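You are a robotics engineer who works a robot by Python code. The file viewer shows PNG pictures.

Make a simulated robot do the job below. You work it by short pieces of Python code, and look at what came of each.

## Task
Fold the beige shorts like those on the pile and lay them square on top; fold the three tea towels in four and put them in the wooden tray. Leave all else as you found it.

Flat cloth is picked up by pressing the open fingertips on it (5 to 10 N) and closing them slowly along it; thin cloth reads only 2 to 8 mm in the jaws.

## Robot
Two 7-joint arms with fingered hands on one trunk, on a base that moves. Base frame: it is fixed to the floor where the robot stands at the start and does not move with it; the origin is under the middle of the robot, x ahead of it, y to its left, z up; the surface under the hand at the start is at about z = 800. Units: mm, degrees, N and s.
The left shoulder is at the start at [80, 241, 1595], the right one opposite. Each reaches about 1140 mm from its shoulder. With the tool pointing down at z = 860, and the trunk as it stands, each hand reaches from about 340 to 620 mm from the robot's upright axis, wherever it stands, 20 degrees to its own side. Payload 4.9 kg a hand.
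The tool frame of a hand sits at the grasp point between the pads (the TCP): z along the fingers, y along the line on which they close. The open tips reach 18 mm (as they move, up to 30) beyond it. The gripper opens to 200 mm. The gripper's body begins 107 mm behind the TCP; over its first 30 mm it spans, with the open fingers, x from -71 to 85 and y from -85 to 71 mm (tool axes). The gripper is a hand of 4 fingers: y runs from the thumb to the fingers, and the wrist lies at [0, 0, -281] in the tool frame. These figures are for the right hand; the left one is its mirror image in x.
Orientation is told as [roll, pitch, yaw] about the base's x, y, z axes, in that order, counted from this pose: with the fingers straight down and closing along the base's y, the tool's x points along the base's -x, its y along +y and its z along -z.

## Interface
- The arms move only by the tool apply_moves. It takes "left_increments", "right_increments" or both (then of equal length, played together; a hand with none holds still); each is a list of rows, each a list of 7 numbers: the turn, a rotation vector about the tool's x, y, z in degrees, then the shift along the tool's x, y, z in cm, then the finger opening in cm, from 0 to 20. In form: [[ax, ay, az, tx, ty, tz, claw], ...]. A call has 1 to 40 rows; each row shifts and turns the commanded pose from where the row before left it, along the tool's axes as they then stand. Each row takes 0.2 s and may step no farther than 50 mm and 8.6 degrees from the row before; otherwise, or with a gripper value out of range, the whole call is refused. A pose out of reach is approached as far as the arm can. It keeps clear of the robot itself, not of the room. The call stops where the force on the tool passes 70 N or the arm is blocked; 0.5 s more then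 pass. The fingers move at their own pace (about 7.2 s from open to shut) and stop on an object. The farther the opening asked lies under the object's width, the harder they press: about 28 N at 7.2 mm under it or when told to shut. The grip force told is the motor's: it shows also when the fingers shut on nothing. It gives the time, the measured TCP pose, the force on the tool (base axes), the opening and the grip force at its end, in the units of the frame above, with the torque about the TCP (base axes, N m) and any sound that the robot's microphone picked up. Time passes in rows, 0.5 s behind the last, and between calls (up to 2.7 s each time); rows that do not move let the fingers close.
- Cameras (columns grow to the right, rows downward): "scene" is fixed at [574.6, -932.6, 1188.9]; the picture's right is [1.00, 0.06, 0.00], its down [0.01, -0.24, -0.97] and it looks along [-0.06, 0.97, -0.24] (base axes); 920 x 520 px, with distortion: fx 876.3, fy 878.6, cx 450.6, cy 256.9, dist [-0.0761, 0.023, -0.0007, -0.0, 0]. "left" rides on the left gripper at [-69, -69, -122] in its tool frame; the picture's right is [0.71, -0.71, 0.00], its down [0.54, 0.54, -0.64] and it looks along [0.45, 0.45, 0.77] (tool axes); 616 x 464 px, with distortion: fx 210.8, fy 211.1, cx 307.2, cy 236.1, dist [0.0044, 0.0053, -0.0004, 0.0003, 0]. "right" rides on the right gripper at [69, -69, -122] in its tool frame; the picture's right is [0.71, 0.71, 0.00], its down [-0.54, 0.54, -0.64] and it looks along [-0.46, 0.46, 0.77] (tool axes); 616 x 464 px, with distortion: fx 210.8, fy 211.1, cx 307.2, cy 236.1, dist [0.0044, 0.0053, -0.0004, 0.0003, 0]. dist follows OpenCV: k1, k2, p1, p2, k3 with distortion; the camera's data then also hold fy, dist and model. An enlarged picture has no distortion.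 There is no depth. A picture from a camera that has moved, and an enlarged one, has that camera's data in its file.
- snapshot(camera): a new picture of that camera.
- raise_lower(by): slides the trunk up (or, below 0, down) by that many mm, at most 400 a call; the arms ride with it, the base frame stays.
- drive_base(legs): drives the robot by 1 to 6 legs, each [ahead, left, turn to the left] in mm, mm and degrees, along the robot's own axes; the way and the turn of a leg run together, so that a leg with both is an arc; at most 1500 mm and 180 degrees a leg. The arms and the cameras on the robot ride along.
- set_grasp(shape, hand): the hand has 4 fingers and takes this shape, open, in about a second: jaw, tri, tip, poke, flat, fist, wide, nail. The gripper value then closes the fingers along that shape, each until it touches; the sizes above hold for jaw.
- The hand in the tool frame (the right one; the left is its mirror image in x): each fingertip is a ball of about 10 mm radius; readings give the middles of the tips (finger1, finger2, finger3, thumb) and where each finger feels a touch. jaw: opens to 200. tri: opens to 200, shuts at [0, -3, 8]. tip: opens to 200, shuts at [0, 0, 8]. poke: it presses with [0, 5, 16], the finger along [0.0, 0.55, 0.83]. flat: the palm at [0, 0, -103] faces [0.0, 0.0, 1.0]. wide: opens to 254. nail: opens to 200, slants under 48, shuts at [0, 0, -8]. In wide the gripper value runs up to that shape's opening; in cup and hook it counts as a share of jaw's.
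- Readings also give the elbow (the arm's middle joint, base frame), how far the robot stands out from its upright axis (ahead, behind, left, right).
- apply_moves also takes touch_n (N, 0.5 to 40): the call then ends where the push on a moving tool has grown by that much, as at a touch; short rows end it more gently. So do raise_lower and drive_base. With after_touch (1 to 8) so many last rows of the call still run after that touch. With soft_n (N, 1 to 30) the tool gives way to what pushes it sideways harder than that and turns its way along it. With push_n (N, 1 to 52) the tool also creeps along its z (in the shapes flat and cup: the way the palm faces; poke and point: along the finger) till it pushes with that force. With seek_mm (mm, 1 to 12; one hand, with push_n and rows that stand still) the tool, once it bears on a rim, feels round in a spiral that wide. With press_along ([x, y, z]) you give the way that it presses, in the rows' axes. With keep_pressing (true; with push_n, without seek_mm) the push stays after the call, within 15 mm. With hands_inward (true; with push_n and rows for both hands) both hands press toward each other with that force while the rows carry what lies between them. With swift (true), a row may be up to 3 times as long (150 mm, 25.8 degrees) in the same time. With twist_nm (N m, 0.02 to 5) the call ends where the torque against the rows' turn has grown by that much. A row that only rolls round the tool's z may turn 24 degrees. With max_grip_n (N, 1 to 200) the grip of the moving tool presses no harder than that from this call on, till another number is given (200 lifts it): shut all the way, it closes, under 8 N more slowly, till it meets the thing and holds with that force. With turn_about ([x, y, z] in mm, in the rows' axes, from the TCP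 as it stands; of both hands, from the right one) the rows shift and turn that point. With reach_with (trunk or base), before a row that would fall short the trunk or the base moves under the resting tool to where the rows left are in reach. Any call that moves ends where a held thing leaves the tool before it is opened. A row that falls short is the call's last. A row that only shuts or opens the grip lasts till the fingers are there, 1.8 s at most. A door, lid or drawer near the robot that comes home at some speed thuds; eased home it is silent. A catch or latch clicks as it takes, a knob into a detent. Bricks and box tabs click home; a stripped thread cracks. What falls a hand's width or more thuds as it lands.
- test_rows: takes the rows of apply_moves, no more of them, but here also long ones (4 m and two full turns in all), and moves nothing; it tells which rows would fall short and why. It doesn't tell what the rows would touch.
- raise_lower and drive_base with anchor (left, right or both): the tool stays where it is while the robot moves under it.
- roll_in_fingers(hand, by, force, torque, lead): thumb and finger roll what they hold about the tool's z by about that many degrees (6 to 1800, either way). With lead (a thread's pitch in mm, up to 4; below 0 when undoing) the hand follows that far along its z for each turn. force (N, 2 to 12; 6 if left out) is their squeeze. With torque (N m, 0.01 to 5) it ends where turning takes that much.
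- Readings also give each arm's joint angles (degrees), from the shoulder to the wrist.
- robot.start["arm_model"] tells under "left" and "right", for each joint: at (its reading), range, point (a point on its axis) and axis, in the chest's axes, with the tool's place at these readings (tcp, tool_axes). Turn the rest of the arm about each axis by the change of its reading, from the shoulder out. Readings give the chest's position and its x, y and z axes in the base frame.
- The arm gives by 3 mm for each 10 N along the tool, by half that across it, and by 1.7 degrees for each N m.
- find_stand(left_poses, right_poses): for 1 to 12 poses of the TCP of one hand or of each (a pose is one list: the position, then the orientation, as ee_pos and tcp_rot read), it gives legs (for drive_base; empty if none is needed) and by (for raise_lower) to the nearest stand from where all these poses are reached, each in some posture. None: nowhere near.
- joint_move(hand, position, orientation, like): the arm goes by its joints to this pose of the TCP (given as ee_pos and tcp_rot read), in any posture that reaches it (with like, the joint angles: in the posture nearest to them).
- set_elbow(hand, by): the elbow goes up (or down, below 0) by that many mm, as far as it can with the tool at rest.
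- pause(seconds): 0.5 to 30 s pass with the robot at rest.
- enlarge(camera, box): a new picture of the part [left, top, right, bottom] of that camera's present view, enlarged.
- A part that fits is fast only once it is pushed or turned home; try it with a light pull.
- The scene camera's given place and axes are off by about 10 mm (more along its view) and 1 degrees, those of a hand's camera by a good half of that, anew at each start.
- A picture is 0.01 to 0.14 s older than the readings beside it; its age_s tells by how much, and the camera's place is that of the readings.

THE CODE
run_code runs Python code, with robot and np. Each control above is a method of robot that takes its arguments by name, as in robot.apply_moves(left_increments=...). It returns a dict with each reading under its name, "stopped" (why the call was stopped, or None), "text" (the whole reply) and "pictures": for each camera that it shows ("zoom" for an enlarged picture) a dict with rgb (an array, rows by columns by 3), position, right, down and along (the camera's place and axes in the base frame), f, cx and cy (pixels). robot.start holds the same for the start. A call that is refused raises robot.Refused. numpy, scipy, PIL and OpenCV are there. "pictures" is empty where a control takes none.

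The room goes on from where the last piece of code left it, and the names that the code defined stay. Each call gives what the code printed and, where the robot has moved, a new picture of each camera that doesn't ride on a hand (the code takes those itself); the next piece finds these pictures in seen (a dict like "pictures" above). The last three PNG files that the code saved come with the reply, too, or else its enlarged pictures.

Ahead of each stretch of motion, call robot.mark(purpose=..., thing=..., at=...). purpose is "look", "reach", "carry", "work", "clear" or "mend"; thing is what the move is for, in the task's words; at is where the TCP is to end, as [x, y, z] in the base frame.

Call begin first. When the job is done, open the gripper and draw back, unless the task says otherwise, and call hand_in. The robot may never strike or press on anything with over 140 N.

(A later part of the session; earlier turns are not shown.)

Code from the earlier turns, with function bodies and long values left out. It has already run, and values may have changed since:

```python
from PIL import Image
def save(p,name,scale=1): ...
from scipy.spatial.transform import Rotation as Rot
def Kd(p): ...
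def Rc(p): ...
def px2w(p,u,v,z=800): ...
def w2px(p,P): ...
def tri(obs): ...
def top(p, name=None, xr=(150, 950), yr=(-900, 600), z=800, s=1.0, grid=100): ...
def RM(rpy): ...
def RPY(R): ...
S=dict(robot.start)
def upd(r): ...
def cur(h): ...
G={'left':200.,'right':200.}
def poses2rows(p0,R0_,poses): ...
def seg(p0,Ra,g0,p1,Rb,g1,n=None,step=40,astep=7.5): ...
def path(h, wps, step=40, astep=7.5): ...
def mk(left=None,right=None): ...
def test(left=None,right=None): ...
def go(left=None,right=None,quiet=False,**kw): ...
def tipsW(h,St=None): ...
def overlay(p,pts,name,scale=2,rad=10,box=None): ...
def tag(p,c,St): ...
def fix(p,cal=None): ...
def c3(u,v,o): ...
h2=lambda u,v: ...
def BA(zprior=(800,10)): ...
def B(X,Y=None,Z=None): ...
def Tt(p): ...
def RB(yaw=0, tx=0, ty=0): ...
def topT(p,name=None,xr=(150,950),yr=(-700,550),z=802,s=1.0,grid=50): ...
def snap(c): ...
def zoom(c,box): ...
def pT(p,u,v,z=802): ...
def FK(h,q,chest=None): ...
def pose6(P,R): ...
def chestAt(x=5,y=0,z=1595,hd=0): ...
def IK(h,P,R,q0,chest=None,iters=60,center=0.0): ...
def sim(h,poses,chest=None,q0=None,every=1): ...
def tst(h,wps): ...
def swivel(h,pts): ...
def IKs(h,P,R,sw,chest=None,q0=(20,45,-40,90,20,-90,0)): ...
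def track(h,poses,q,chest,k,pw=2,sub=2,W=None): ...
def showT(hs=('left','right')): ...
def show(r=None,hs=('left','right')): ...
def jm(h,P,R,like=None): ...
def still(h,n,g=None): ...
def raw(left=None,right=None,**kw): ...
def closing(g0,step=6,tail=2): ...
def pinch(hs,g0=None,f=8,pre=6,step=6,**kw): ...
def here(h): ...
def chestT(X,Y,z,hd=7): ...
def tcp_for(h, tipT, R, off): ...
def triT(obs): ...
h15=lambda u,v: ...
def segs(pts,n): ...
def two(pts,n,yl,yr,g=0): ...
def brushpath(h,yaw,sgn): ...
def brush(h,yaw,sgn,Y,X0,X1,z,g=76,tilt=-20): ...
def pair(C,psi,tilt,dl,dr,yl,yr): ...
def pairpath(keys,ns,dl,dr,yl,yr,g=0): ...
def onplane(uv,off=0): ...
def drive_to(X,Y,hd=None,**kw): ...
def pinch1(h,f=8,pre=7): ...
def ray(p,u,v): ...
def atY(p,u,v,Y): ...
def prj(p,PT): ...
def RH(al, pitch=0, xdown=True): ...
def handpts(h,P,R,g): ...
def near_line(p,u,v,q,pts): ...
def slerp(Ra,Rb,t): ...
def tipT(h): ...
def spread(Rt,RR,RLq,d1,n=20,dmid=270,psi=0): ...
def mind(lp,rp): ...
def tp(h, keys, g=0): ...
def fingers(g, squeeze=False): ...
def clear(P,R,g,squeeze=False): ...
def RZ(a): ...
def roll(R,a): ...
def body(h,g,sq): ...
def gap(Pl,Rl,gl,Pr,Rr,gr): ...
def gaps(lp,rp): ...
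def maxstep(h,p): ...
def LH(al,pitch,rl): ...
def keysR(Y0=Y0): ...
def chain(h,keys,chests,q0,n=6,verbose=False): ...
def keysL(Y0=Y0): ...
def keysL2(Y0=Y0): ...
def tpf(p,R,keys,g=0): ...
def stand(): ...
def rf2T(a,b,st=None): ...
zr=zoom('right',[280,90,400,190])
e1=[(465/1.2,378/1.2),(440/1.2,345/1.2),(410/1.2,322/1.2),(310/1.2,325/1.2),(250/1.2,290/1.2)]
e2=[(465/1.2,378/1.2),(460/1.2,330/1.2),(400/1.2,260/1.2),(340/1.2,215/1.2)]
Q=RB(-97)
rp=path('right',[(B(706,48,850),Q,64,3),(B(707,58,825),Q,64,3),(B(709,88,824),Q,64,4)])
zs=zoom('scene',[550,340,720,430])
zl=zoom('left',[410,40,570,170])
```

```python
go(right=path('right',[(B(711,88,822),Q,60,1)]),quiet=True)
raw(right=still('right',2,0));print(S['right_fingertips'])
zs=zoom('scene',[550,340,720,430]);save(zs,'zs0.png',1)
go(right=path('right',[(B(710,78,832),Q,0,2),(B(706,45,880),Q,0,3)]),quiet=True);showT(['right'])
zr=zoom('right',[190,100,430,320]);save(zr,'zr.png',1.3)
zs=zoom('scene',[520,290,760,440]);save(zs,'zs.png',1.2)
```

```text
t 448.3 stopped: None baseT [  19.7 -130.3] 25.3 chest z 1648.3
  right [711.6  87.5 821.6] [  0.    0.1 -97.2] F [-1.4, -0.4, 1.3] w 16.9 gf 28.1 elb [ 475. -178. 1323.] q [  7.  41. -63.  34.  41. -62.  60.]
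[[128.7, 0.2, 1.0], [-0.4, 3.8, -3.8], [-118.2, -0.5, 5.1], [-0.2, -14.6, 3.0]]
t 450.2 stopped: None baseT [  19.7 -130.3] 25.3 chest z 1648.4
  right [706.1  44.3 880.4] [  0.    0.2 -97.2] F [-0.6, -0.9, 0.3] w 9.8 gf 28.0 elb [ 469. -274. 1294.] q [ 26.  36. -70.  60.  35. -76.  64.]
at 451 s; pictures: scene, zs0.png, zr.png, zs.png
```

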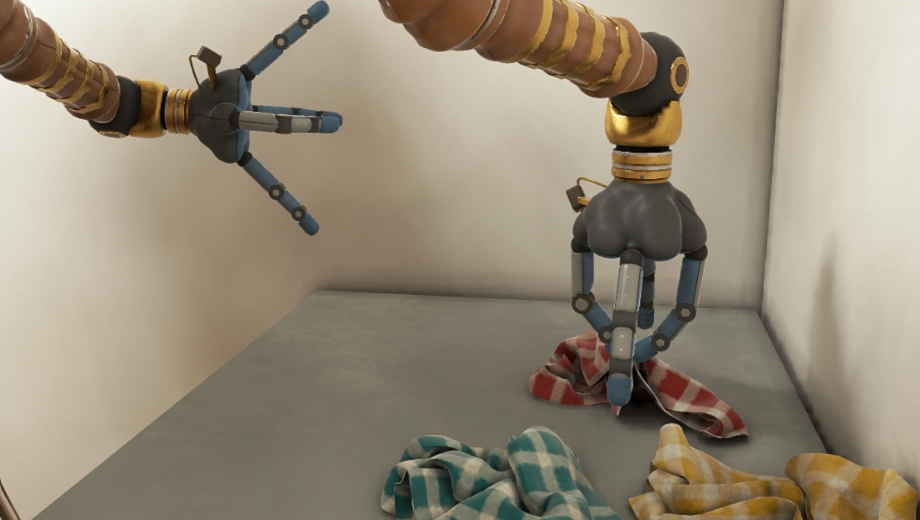

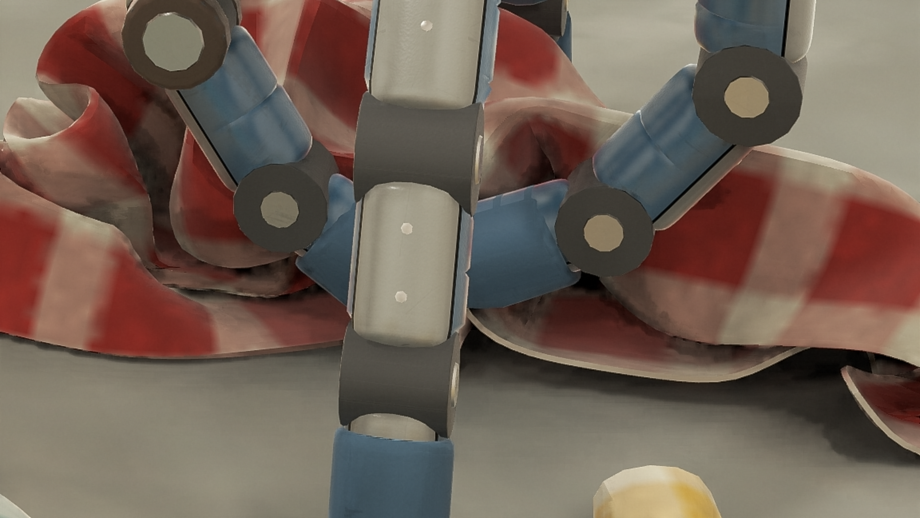

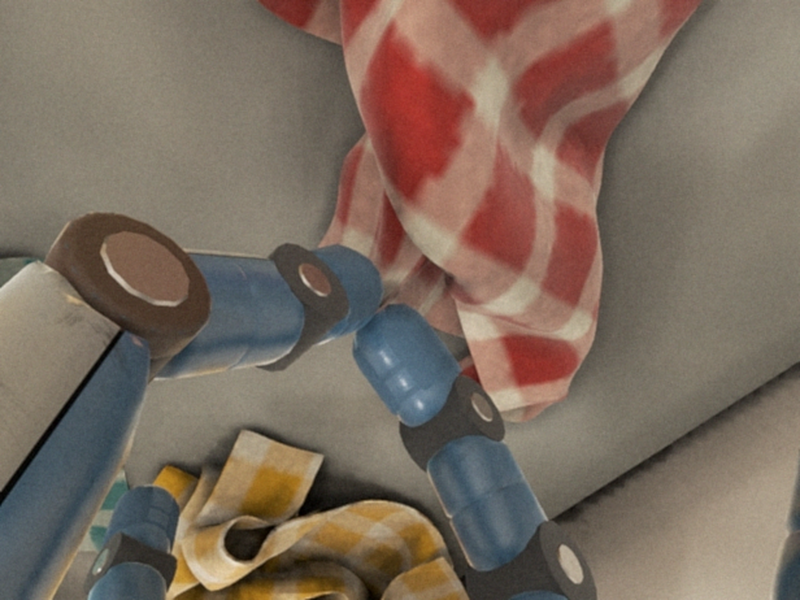

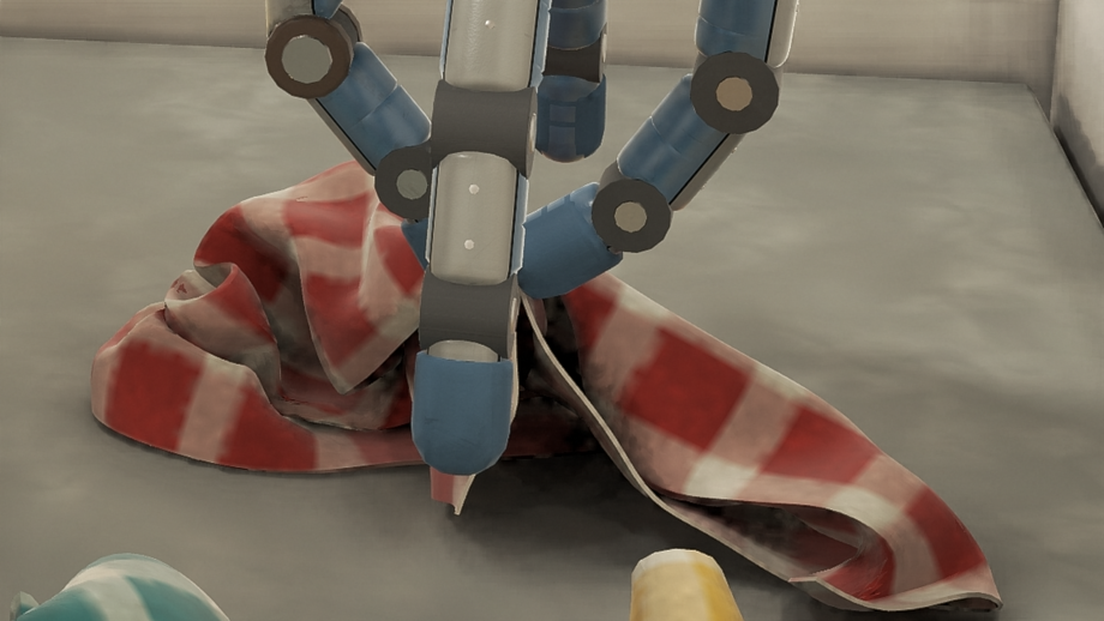

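```python
rp=path('right',[(B(690,70,1000),RB(-97,5),0,5),(B(610,130,1250),RZ(25)@RB(-115,35),0,10)])
sim('right',rp,every=4);r=test(right=rp)
robot.mark(purpose='carry',thing='red tea towel',at=list(rp[-1][0]))
if 'every row' in r['text']:
    go(right=rp,quiet=True)
    upd(robot.raise_lower(by=70))
showT()
zs=zoom('scene',[400,0,760,400]);save(zs,'zs.png',1.3)
pr=snap('right');pl=snap('left');Image.fromarray(np.hstack([pl['rgb'],pr['rgb']])).save('lr.png')
```

```text
right [703.  49. 904.] err 0 0 q [ 27.  36. -71.  64.  34. -79.  66.] elbT [ 469. -280. 1294.]
right [ 690.   70. 1000.] err 0 0 q [ 30.  36. -73.  80.  30. -90.  72.] elbT [ 473. -297. 1296.]
right [ 658.   94. 1100.] err 0 0 q [ 36.  34. -77. 101.  21. -97.  77.] elbT [ 458. -320. 1285.]
right [ 626.  118. 1200.] err 0 0 q [  35.   36.  -80.  116.   13. -102.   81.] elbT [ 465. -319. 1290.]
right [ 610.  130. 1250.] err 0 0 q [  33.   38.  -81.  122.   10. -105.   83.] elbT [ 476. -311. 1298.]
every row is in reach
right fingertips at the last pose, as now bent (base frame): [[629.0, 170.0, 1272.0], [627.0, 57.0, 1250.0], [619.0, -54.0, 1217.0], [614.0, 60.0, 1237.0]]
t 455.5 stopped: None baseT [  19.7 -130.3] 25.3 chest z 1718.7
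  left [ 297.5  284.7 1160.1] [  1.5 -84.7  12.1] F [0.8, -2.6, -2.1] w 43.9 gf 0.1 elb [  55. -152. 1370.] q [ 77. -44.  -7. 113.  83. -81. -20.]
  right [ 625.2  120.4 1270.5] [ 26.5  11.6 -88.5] F [-1.6, 0.8, 0.0] w 0.1 gf 3.1 elb [ 471. -318. 1364.] q [  35.   37.  -81.  116.   14. -102.   82.]
at 455 s; pictures: scene, zs.png, lr.png
```

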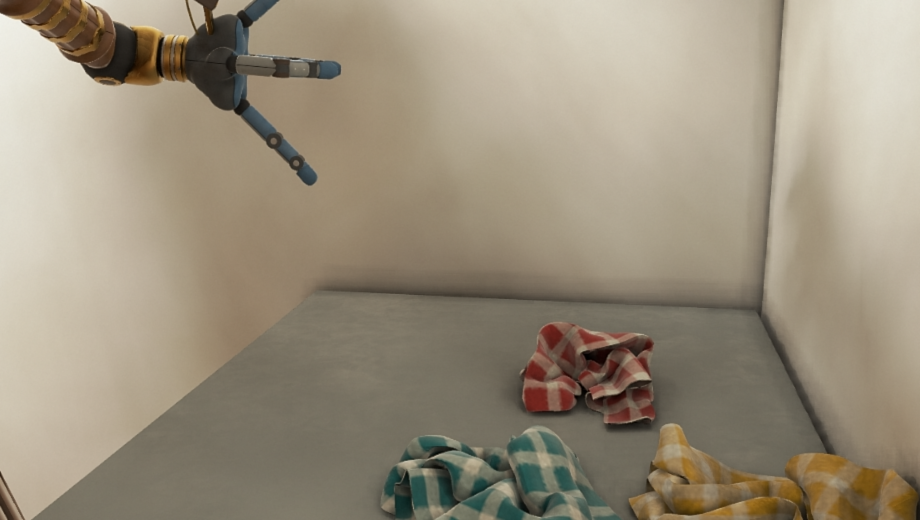

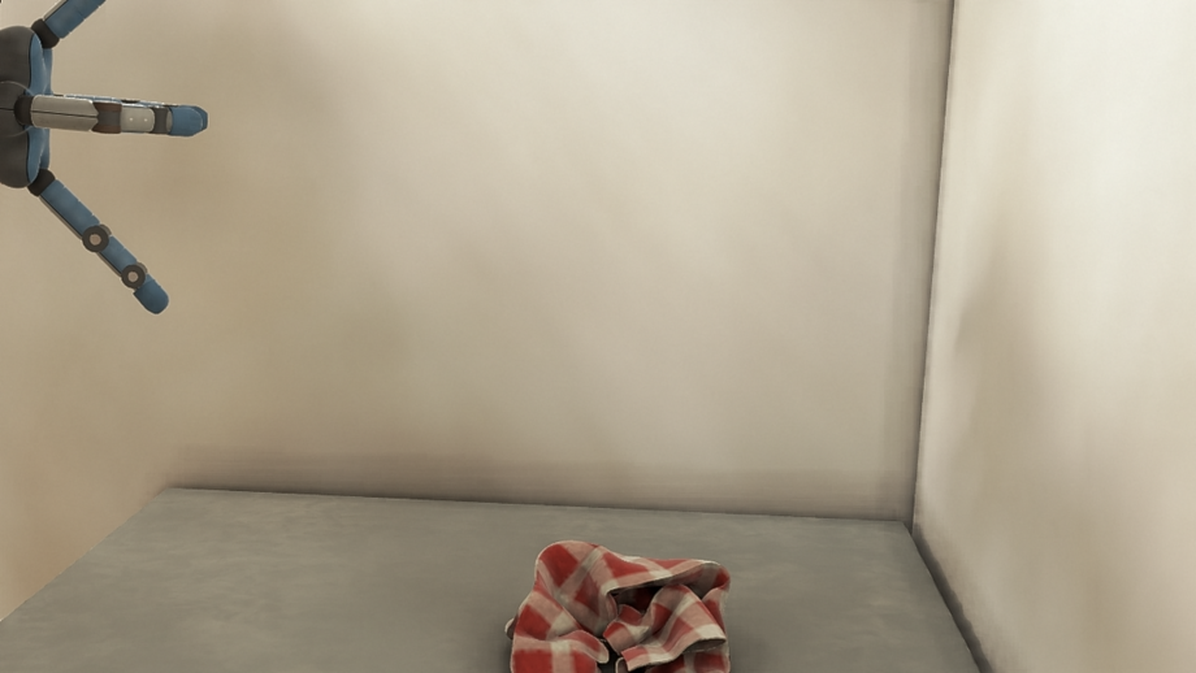

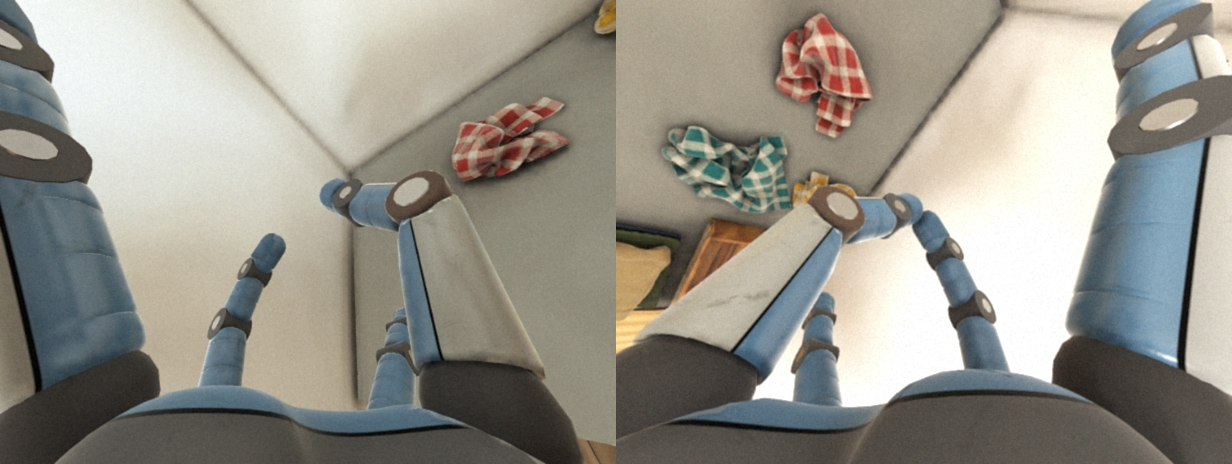

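```python
zs=zoom('scene',[500,305,690,435]);save(zs,'zs.png',1.3)
zr=zoom('right',[130,0,290,150]);
zl=zoom('left',[435,75,585,195]);save(zl,'zl.png',1.5)
topT(zr,'t.png',xr=(540,780),yr=(-30,250),z=812,s=3,grid=25);
```

```text
at 455 s; pictures: zs.png, zl.png, t.png
```

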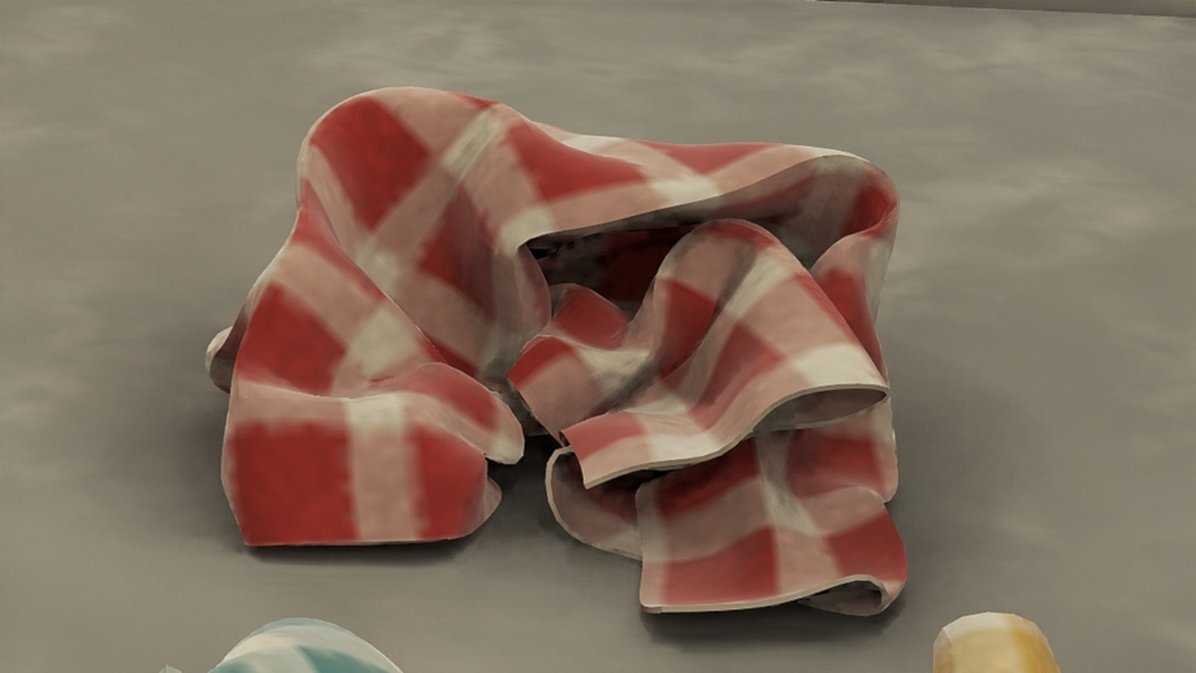

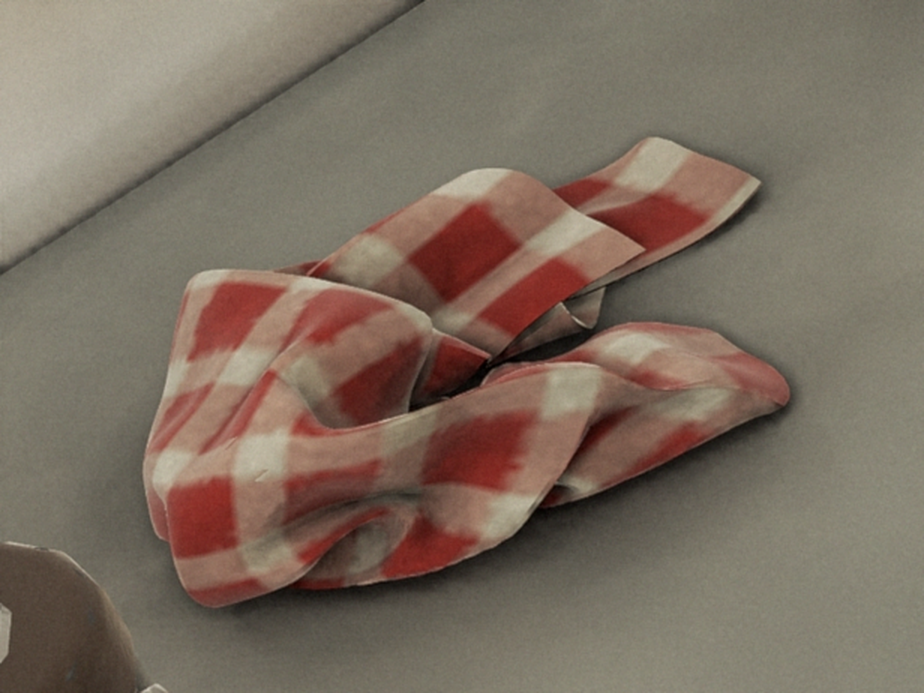

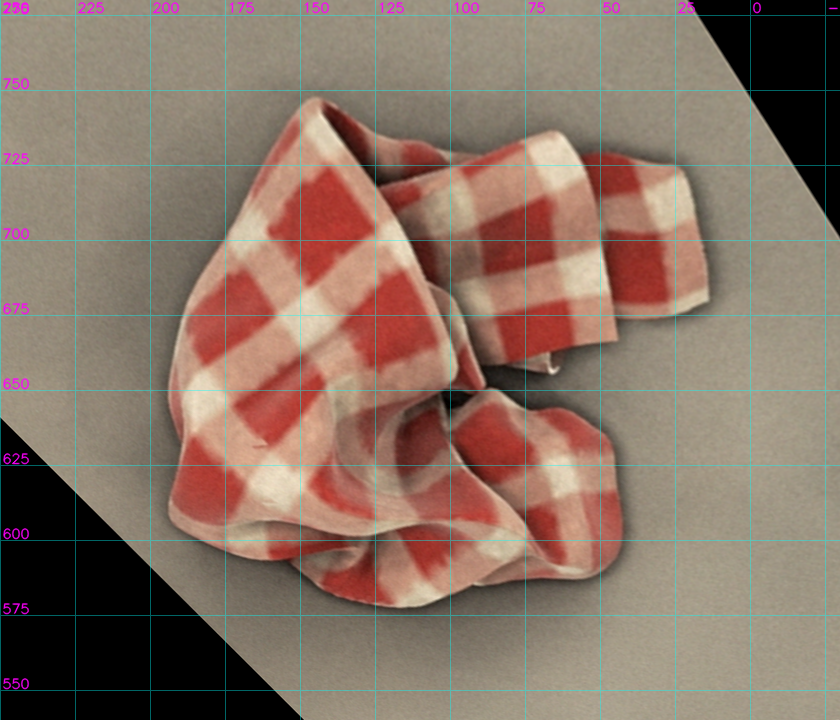

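```python
save(zr,'zr.png',1.5)
print('D',triT([(zs,586/1.3,487/1.3),(zl,645/1.5,249/1.5)]))
e1=[(586/1.3,487/1.3),(630/1.3,468/1.3),(710/1.3,455/1.3),(745/1.3,435/1.3),(790/1.3,395/1.3),(850/1.3,385/1.3),(888/1.3,390/1.3)]
for uv in[(615,230),(580,210),(545,183),(500,168)]: print('short edge',near_line(zl,uv[0]/1.5,uv[1]/1.5,zs,e1))
e2=[(586/1.3,487/1.3),(575/1.3,450/1.3),(563/1.3,432/1.3),(510/1.3,380/1.3),(530/1.3,345/1.3)]
for uv in[(610,272),(565,298),(520,330),(492,357)]: print('long edge',near_line(zl,uv[0]/1.5,uv[1]/1.5,zs,e2))
print('low corner',triT([(zs,643/1.3,608/1.3),(zl,760/1.5,182/1.5)]),'small',triT([(zs,555/1.3,455/1.3),(zl,563/1.5,303/1.5)]))
```

```text
D (array([666.,  44., 821.]), array([0.3, 0.3]))
short edge (np.float64(0.07575172119008267), array([677.,  47., 825.]))
short edge (np.float64(0.030154311877802528), array([691.,  50., 828.]))
short edge (np.float64(0.05086257934125639), array([703.,  53., 836.]))
short edge (np.float64(0.03205917762873562), array([718.,  59., 841.]))
long edge (np.float64(0.02172170242011874), array([664.,  53., 821.]))
long edge (np.float64(0.0019718728655829516), array([652.,  68., 830.]))
long edge (np.float64(0.04970532614405122), array([648.,  81., 830.]))
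long edge (np.float64(0.0020985729659211733), array([661.,  86., 813.]))
low corner (array([679.,  12., 810.]), array([1.6, 1.6])) small (array([660.,  66., 820.]), array([1.7, 1.7]))
at 455 s; pictures: zr.png
```

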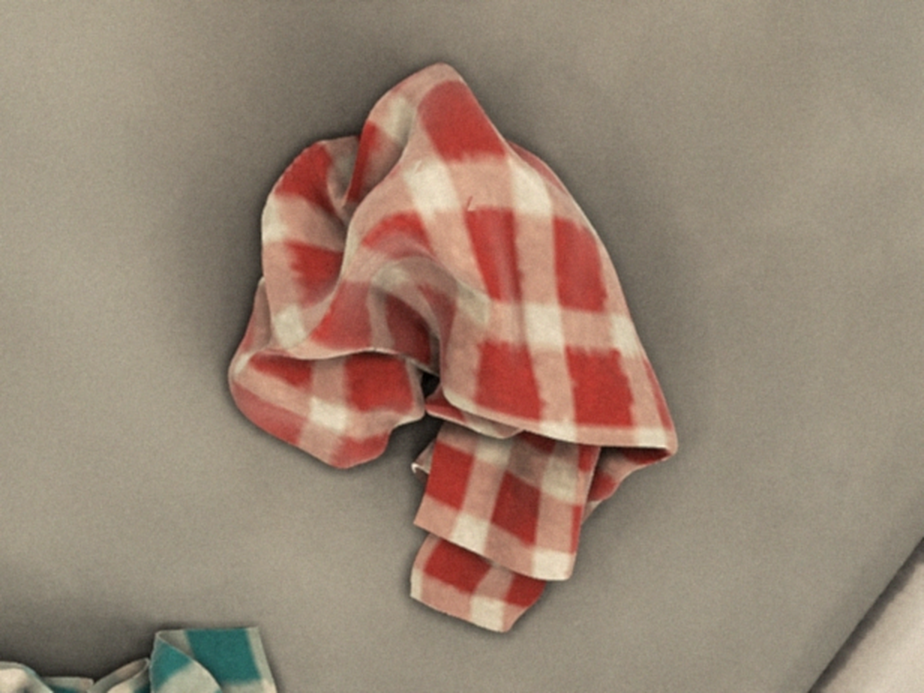

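```python
print(triT([(zs,520/1.3,243/1.3),(zl,432/1.5,322/1.5)]),triT([(zs,860/1.3,158/1.3),(zl,195/1.5,272/1.5)]))
robot.mark(purpose='reach',thing='top fold of the red tea towel',at=list(B(688,148,836)))
Q=RB(-15)
G['right']=0
rp=path('right',[(B(685,146,1000),Q,66,11)])
sim('right',rp,every=5)
go(right=rp,quiet=True)
upd(robot.raise_lower(by=-90))
showT(['right'])
zr=zoom('right',[170,40,450,300]);save(zr,'zr.png',1.5)
zl=zoom('left',[395,40,565,190]);save(zl,'zl.png',1.5)
```

```text
(array([648., 101., 852.]), array([0.7, 0.7])) (array([723., 144., 864.]), array([1.9, 1.9]))
right [ 631.  123. 1246.] err 0 0 q [ 37.  38. -82. 113.  18. -98.  75.] elbT [ 475. -326. 1368.]
right [ 658.  134. 1123.] err 0 0 q [ 34.  45. -87.  91.  37. -82.  40.] elbT [ 515. -317. 1405.]
right [ 685.  146. 1000.] err 0 0 q [ 14.  51. -88.  55.  56. -70.  -4.] elbT [ 530. -204. 1441.]
t 460.0 stopped: None baseT [  19.7 -130.3] 25.3 chest z 1628.5
  right [685.1 146.3 911.3] [  0.1  -0.1 -15.1] F [-0.8, 0.3, 0.5] w 65.8 gf 0.1 elb [ 532. -210. 1348.] q [ 15.  51. -88.  57.  55. -71.  -3.]
at 460 s; pictures: scene, zr.png, zl.png
```

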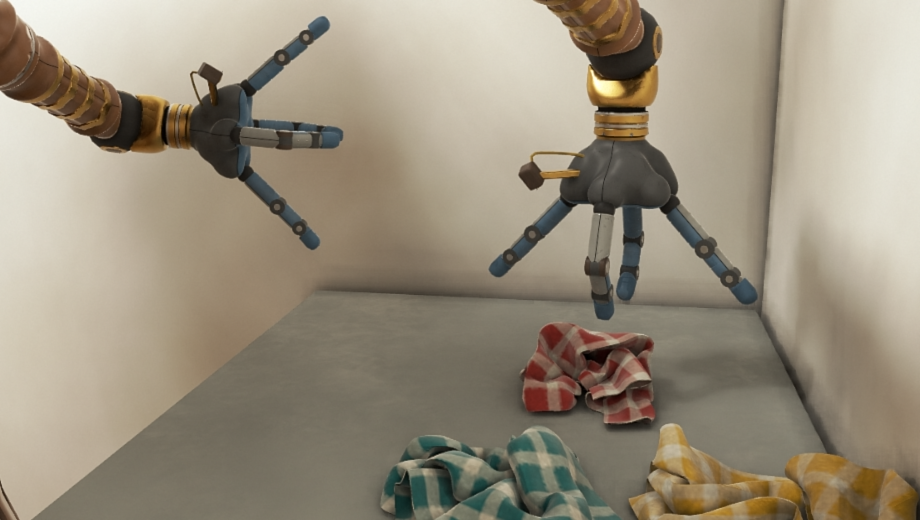

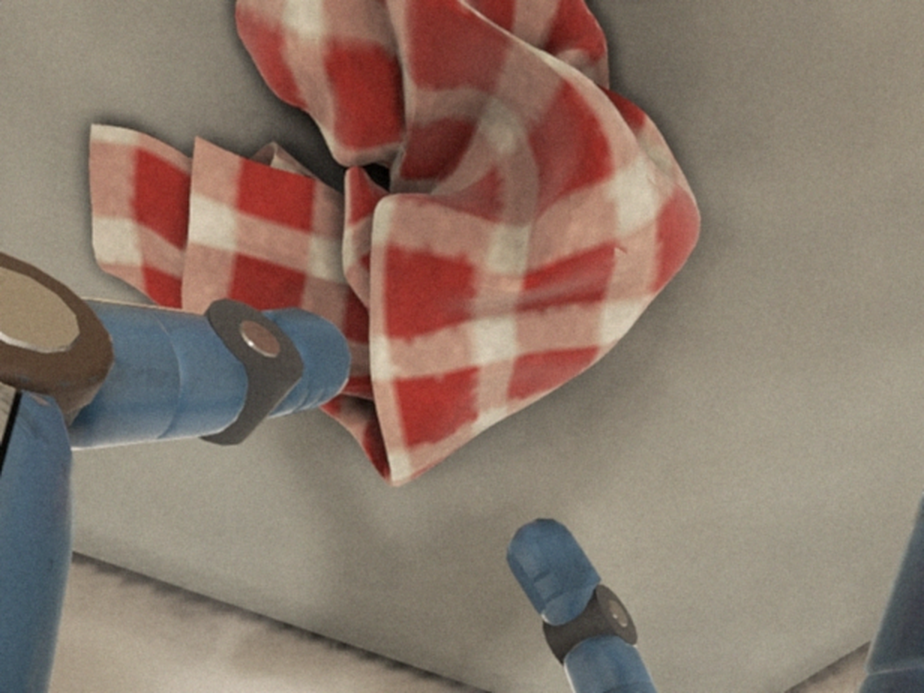

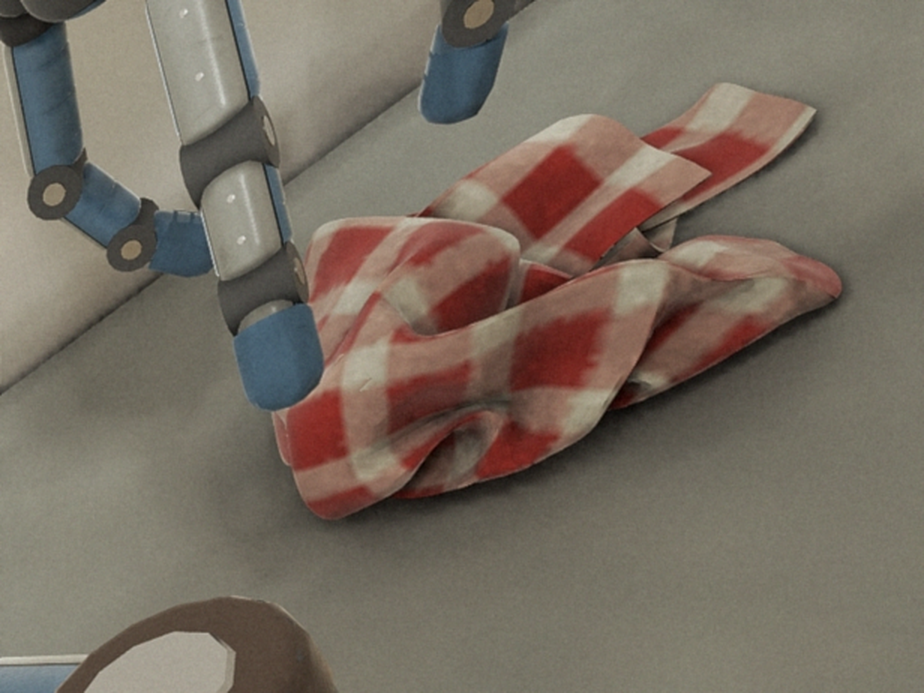

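```python
go(right=path('right',[(B(676,160,880),Q,66,2),(B(676,160,833),Q,66,4)]),quiet=True)
raw(right=still('right',2,0));print(S['right_fingertips'])
go(right=path('right',[(B(672,158,900),Q,0,4)]),quiet=True);showT(['right']);print(S['right_fingertips'])
zr=zoom('right',[190,100,430,320]);save(zr,'zr.png',1.3)
zl=zoom('left',[395,40,565,190]);save(zl,'zl.png',1.3)
zs=zoom('scene',[500,270,700,435]);save(zs,'zs.png',1.2)
```

```text
t 465.1 stopped: None baseT [  19.7 -130.3] 25.3 chest z 1628.5
  right [676.1 160.5 832.1] [ -0.   -0.1 -15.1] F [-0.6, 0.3, 0.8] w 0.0 gf 28.3 elb [ 489. -141. 1335.] q [  2.  48. -82.  35.  57. -61. -10.]
[[127.1, -0.3, -0.2], [-0.5, 7.2, 12.6], [-127.3, -0.3, 0.2], [-0.2, -13.2, 11.8]]
t 466.4 stopped: None baseT [  19.7 -130.3] 25.3 chest z 1628.5
  right [671.7 156.9 901. ] [  0.    0.1 -14.6] F [0.0, 1.0, -0.8] w 0.0 gf 27.9 elb [ 524. -199. 1344.] q [ 13.  50. -87.  55.  54. -70.  -2.]
[[115.2, -0.3, 6.0], [-0.5, 7.2, 12.6], [-115.4, 0.0, 5.7], [-0.2, -13.2, 11.8]]
at 467 s; pictures: scene, zr.png, zl.png, zs.png
```

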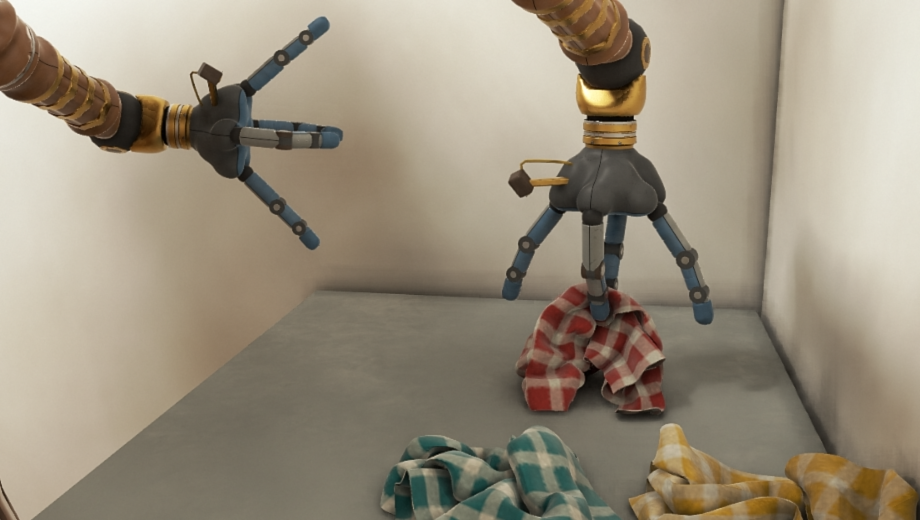

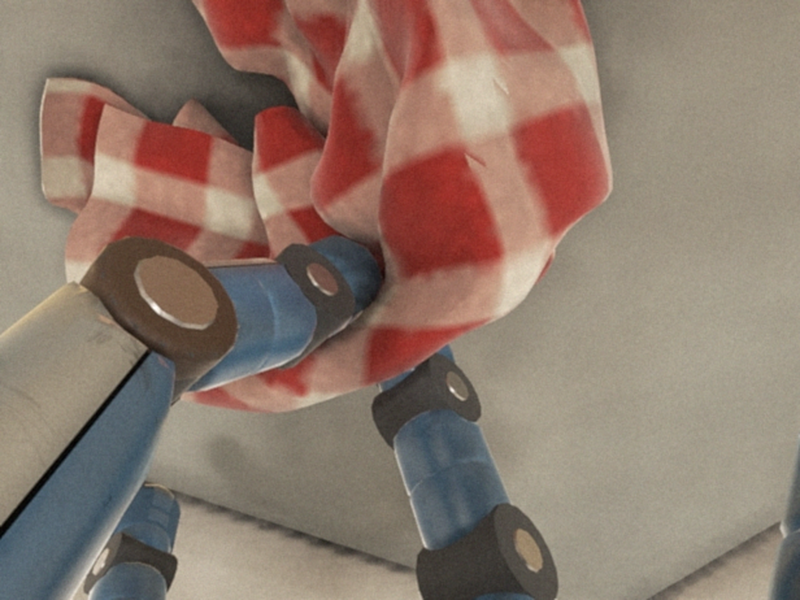

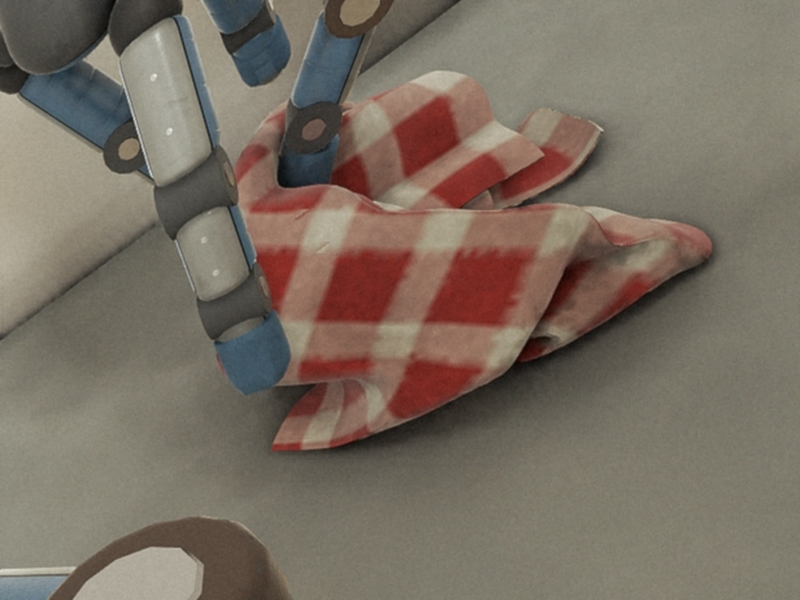

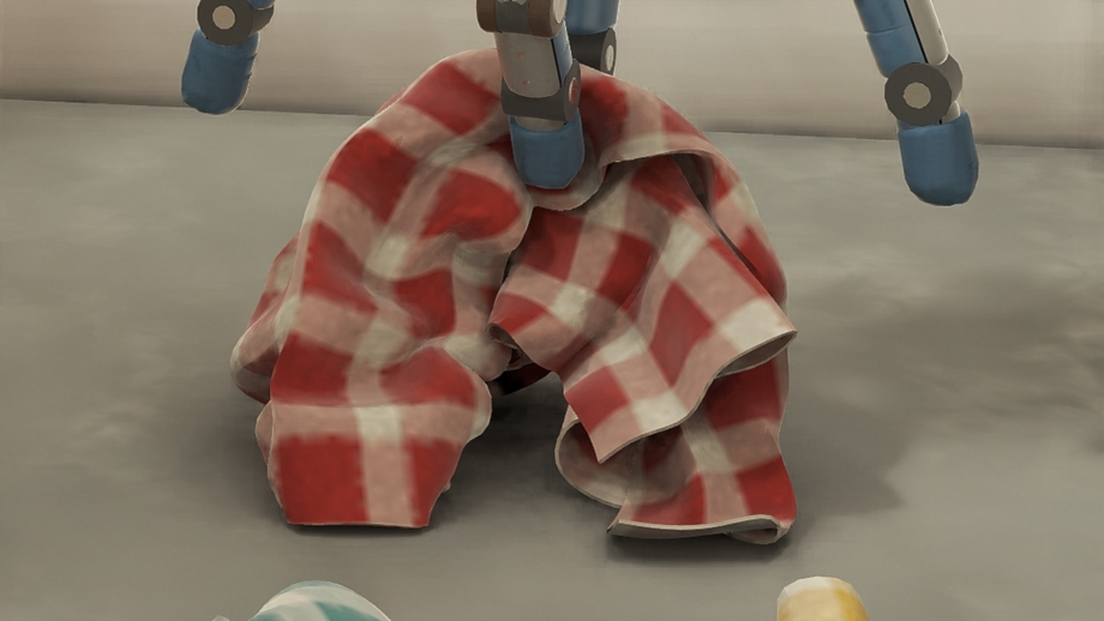

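```python
rp=path('right',[(B(660,160,1000),RB(-15,5),0,4),(B(600,170,1170),RZ(25)@RB(-40,20),0,8)])
sim('right',rp,every=4);r=test(right=rp)
robot.mark(purpose='carry',thing='red tea towel',at=list(B(600,170,1260)))
if 'every row' in r['text']:
    go(right=rp,quiet=True)
    if not S['stopped']: upd(robot.raise_lower(by=90))
showT()
zs=zoom('scene',[400,0,760,400]);save(zs,'zs.png',1.3)
pr=snap('right');pl=snap('left');Image.fromarray(np.hstack([pl['rgb'],pr['rgb']])).save('lr.png')
```

```text
right [669. 158. 926.] err 0 0 q [ 15.  51. -88.  60.  53. -73.   0.] elbT [ 531. -209. 1349.]
right [ 652.  161. 1021.] err 0 0 q [ 22.  54. -90.  80.  48. -82.  11.] elbT [ 555. -248. 1367.]
right [ 622.  166. 1106.] err 0 0 q [ 26.  56. -91.  97.  43. -89.  21.] elbT [ 568. -274. 1381.]
right [ 600.  170. 1170.] err 0 0 q [ 27.  58. -91. 107.  40. -94.  27.] elbT [ 577. -279. 1394.]
every row is in reach
right fingertips at the last pose, as now bent (base frame): [[517.0, 142.0, 1133.0], [623.0, 104.0, 1159.0], [720.0, 52.0, 1194.0], [616.0, 86.0, 1156.0]]
t 471.1 stopped: None baseT [  19.7 -130.3] 25.3 chest z 1717.8
  left [ 296.8  284.8 1160.2] [  1.3 -84.7  12.2] F [1.5, -1.6, -1.6] w 43.9 gf 0.1 elb [  55. -152. 1369.] q [ 77. -44.  -7. 114.  83. -81. -20.]
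  right [ 600.2  170.2 1259.2] [ 12.9 -15.1 -17. ] F [-1.5, 0.7, 0.5] w 0.0 gf 27.6 elb [ 578. -278. 1485.] q [ 26.  59. -91. 108.  40. -95.  28.]
at 472 s; pictures: scene, zs.png, lr.png
```

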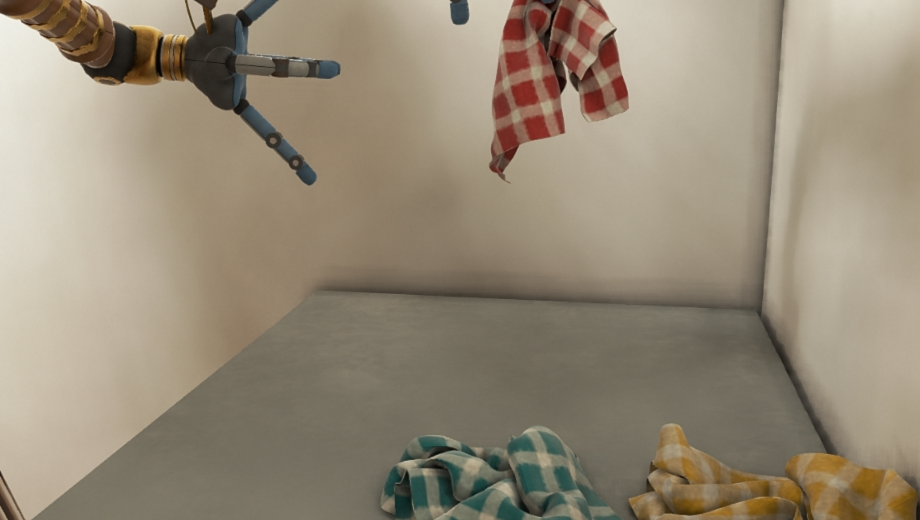

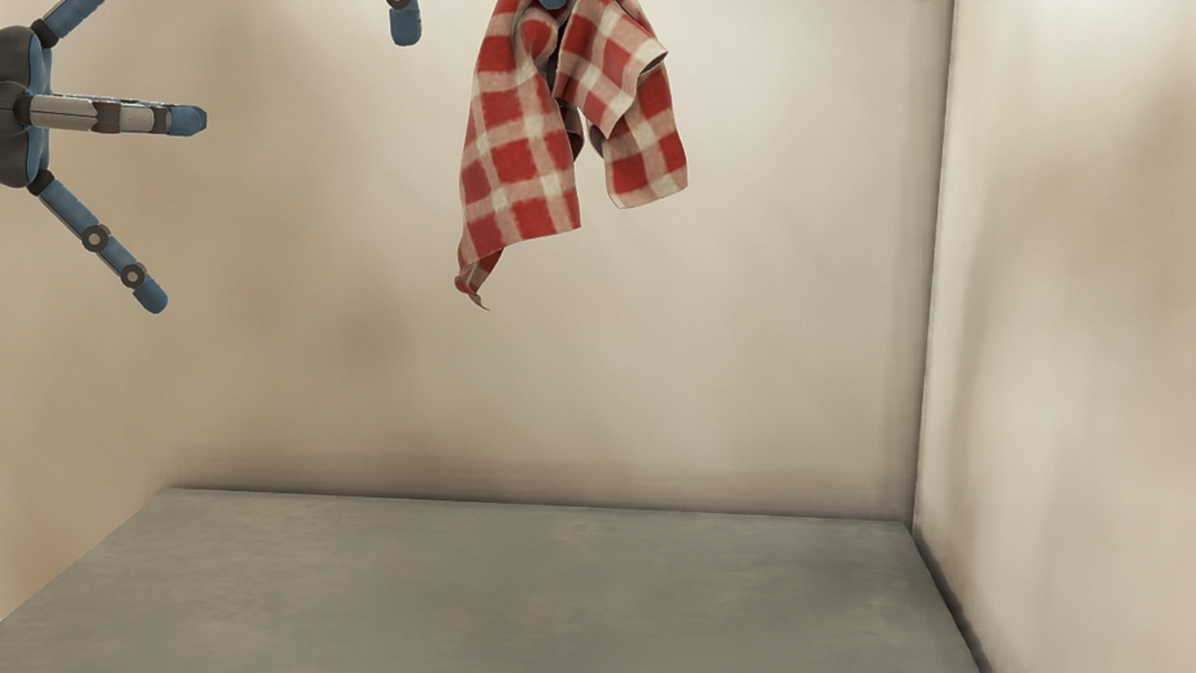

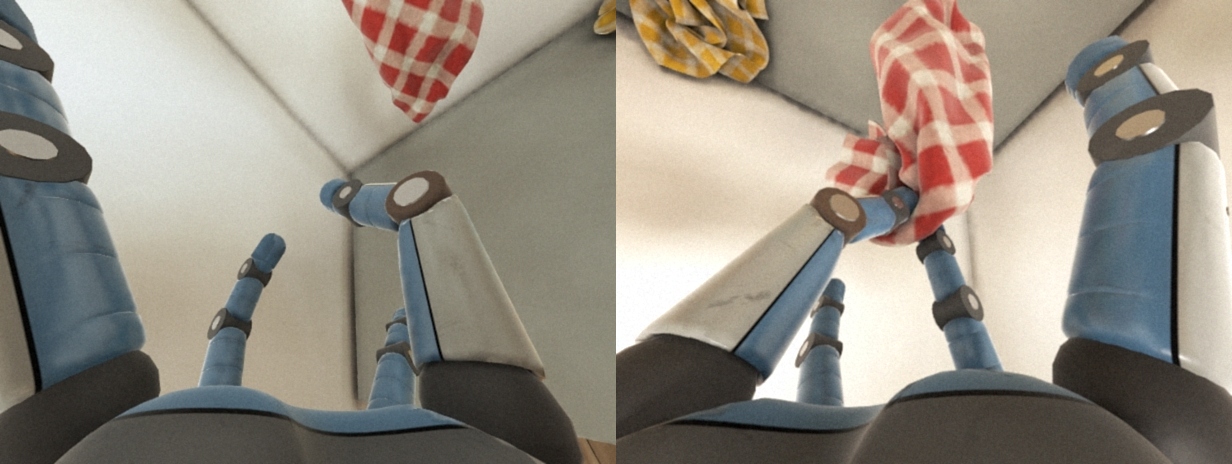

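```python
zs=zoom('scene',[440,0,680,200]);save(zs,'zs.png',1.4)
zl=zoom('left',[325,0,505,135]);save(zl,'zl.png',1.6)
zr=zoom('right',[190,0,400,260]);save(zr,'zr.png',1.6)
```

```text
at 473 s; pictures: zs.png, zl.png, zr.png
```

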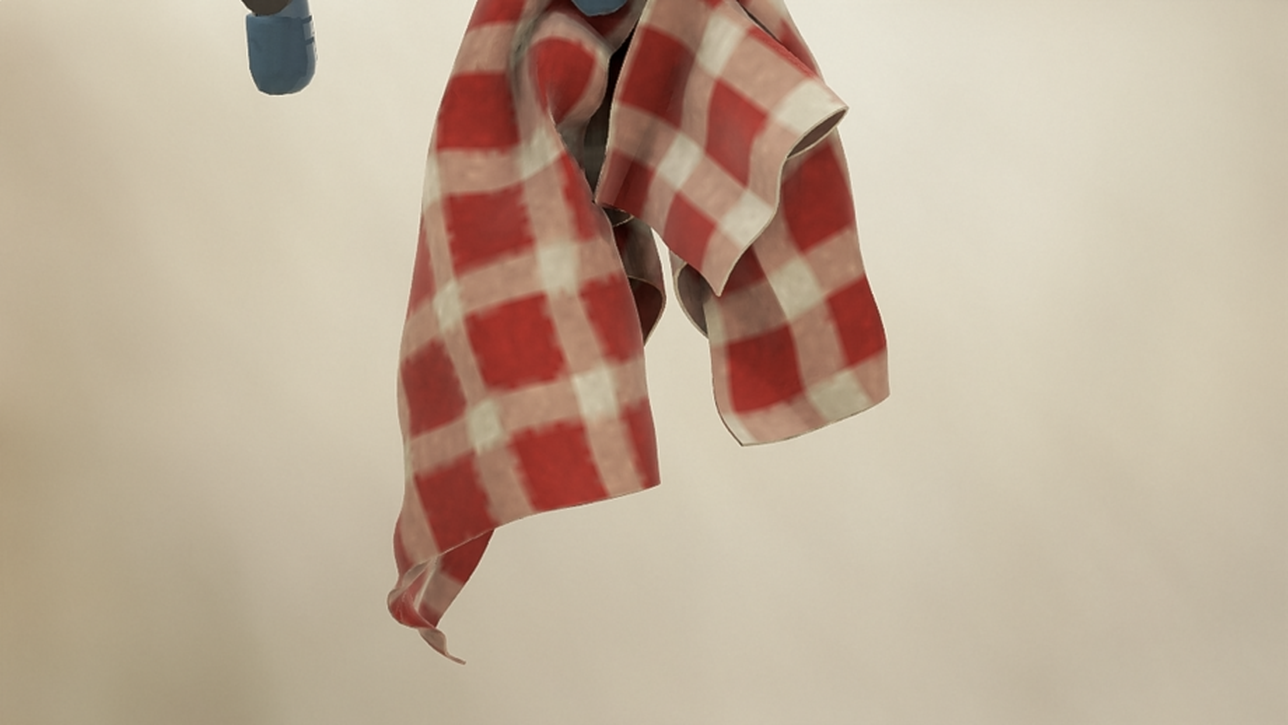

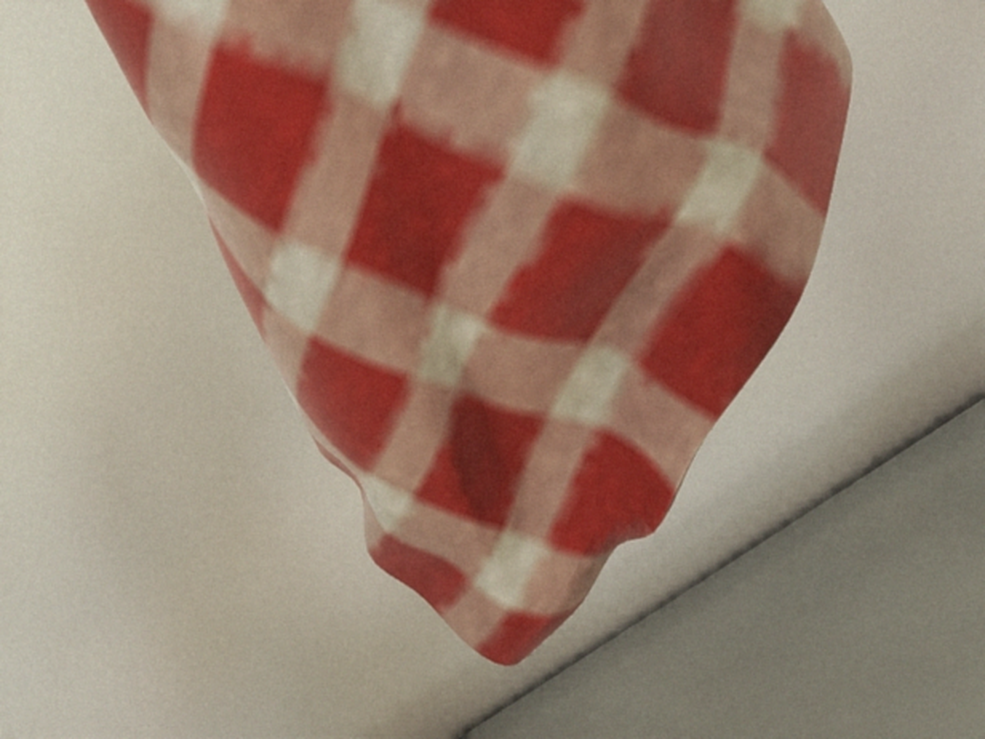

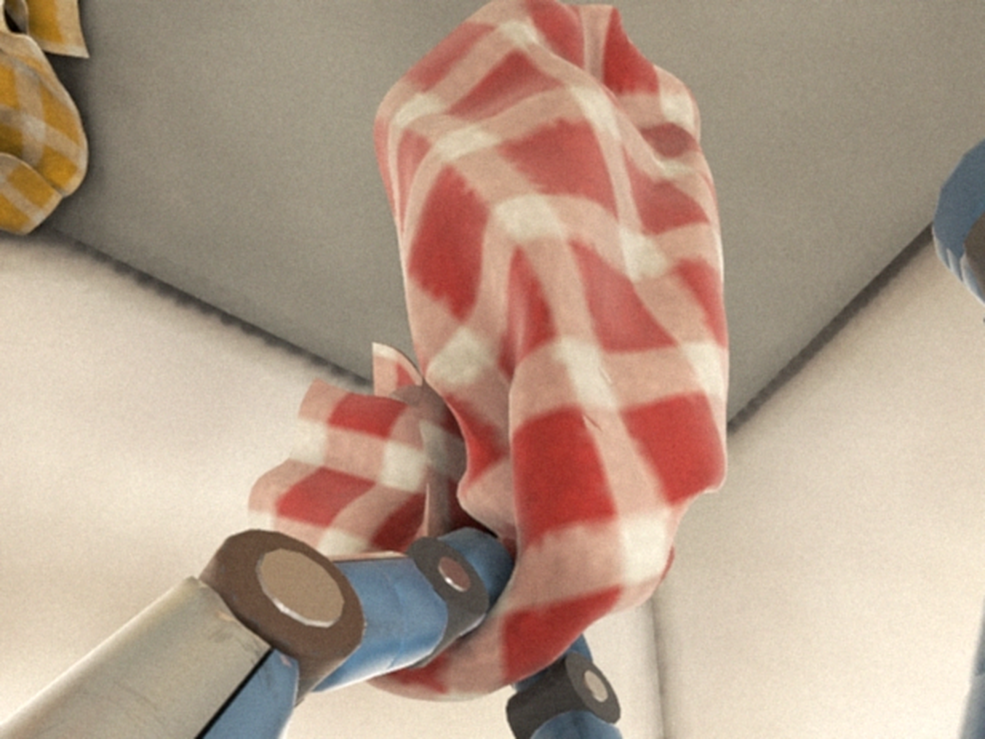

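```python
A_,e=triT([(zl,510/1.6,665/1.6),(zs,400/1.4,622/1.4)]);pin=tipT('right');print(A_,e,pin)
rot=80
A2=pin+Rot.from_euler('z',rot,degrees=True).apply(A_-pin)+[0,0,30];print(A2)
rp=tp('right',[(pin+[0,0,30],RZ(rot)@cur('right')[1],13)])
Ql=roll(RH(5,-3),-12)
lp=tp('left',[(A2+[-125,-8,18],Ql,13,44)])
sim('right',rp,every=6);sim('left',lp,every=6);print(gaps(lp,rp),maxstep('left',lp));r=test(lp,rp)
if 'every row' in r['text']:
    robot.mark(purpose='reach',thing='corner of the red tea towel',at=list(lp[-1][0]))
    go(lp,rp,quiet=True)
showT()
zs=zoom('scene',[420,0,680,220]);save(zs,'zs.png',1.4)
zl=zoom('left',[200,40,420,260]);save(zl,'zl.png',1.6)
```

```text
[ 534.  205. 1040.] [0.2 0.2] [ 603.9  171.9 1247.9]
[ 559.2  108.8 1070. ]
right [ 600.  170. 1262.] err 0 0 q [ 28.  60. -92. 108.  42. -92.  21.] elbT [ 582. -287. 1492.]
right [ 602.  168. 1275.] err 0 0 q [ 34.  66. -95. 109.  55. -77. -16.] elbT [ 604. -333. 1533.]
right [ 605.  168. 1289.] err 0 0 q [ 35.  71. -95. 102.  74. -70. -61.] elbT [ 619. -338. 1571.]
left [ 306.  271. 1155.] err 0 0 q [ 77. -45.  -8. 112.  83. -80. -21.] elbT [  56. -157. 1373.]
left [ 364.  185. 1121.] err 0 0 q [ 77. -48. -13. 103.  84. -80. -28.] elbT [  62. -176. 1391.]
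left [ 422.  100. 1087.] err 0 0 q [ 78. -49. -18.  90.  86. -80. -35.] elbT [  71. -177. 1394.]
[155, 149, 144, 142, 141, 142, 140, 138, 137, 137, 138, 140, 142] (18, np.float64(1.3))
every row is in reach
left fingertips at the last pose, as now bent (base frame): [[413.0, 78.0, 1230.0], [442.0, 78.0, 1082.0], [427.0, 17.0, 947.0], [439.0, 15.0, 1096.0]]
right fingertips at the last pose, as now bent (base frame): [[558.0, 4.0, 1254.0], [614.0, 101.0, 1280.0], [682.0, 188.0, 1314.0], [630.0, 91.0, 1277.0]]
t 476.3 stopped: None baseT [  19.7 -130.3] 25.3 chest z 1718.6
  left [ 422.9   99.2 1088.3] [-103.7  -77.7  108.3] F [0.3, -2.2, -1.4] w 43.9 gf 0.0 elb [  67. -178. 1395.] q [ 77. -49. -18.  91.  86. -80. -35.]
  right [ 604.8  168.1 1289.5] [ 12.9 -15.3  63.1] F [-0.8, -0.5, -0.3] w 0.0 gf 28.5 elb [ 619. -339. 1569.] q [ 35.  71. -95. 103.  73. -70. -61.]
at 477 s; pictures: scene, zs.png, zl.png
```

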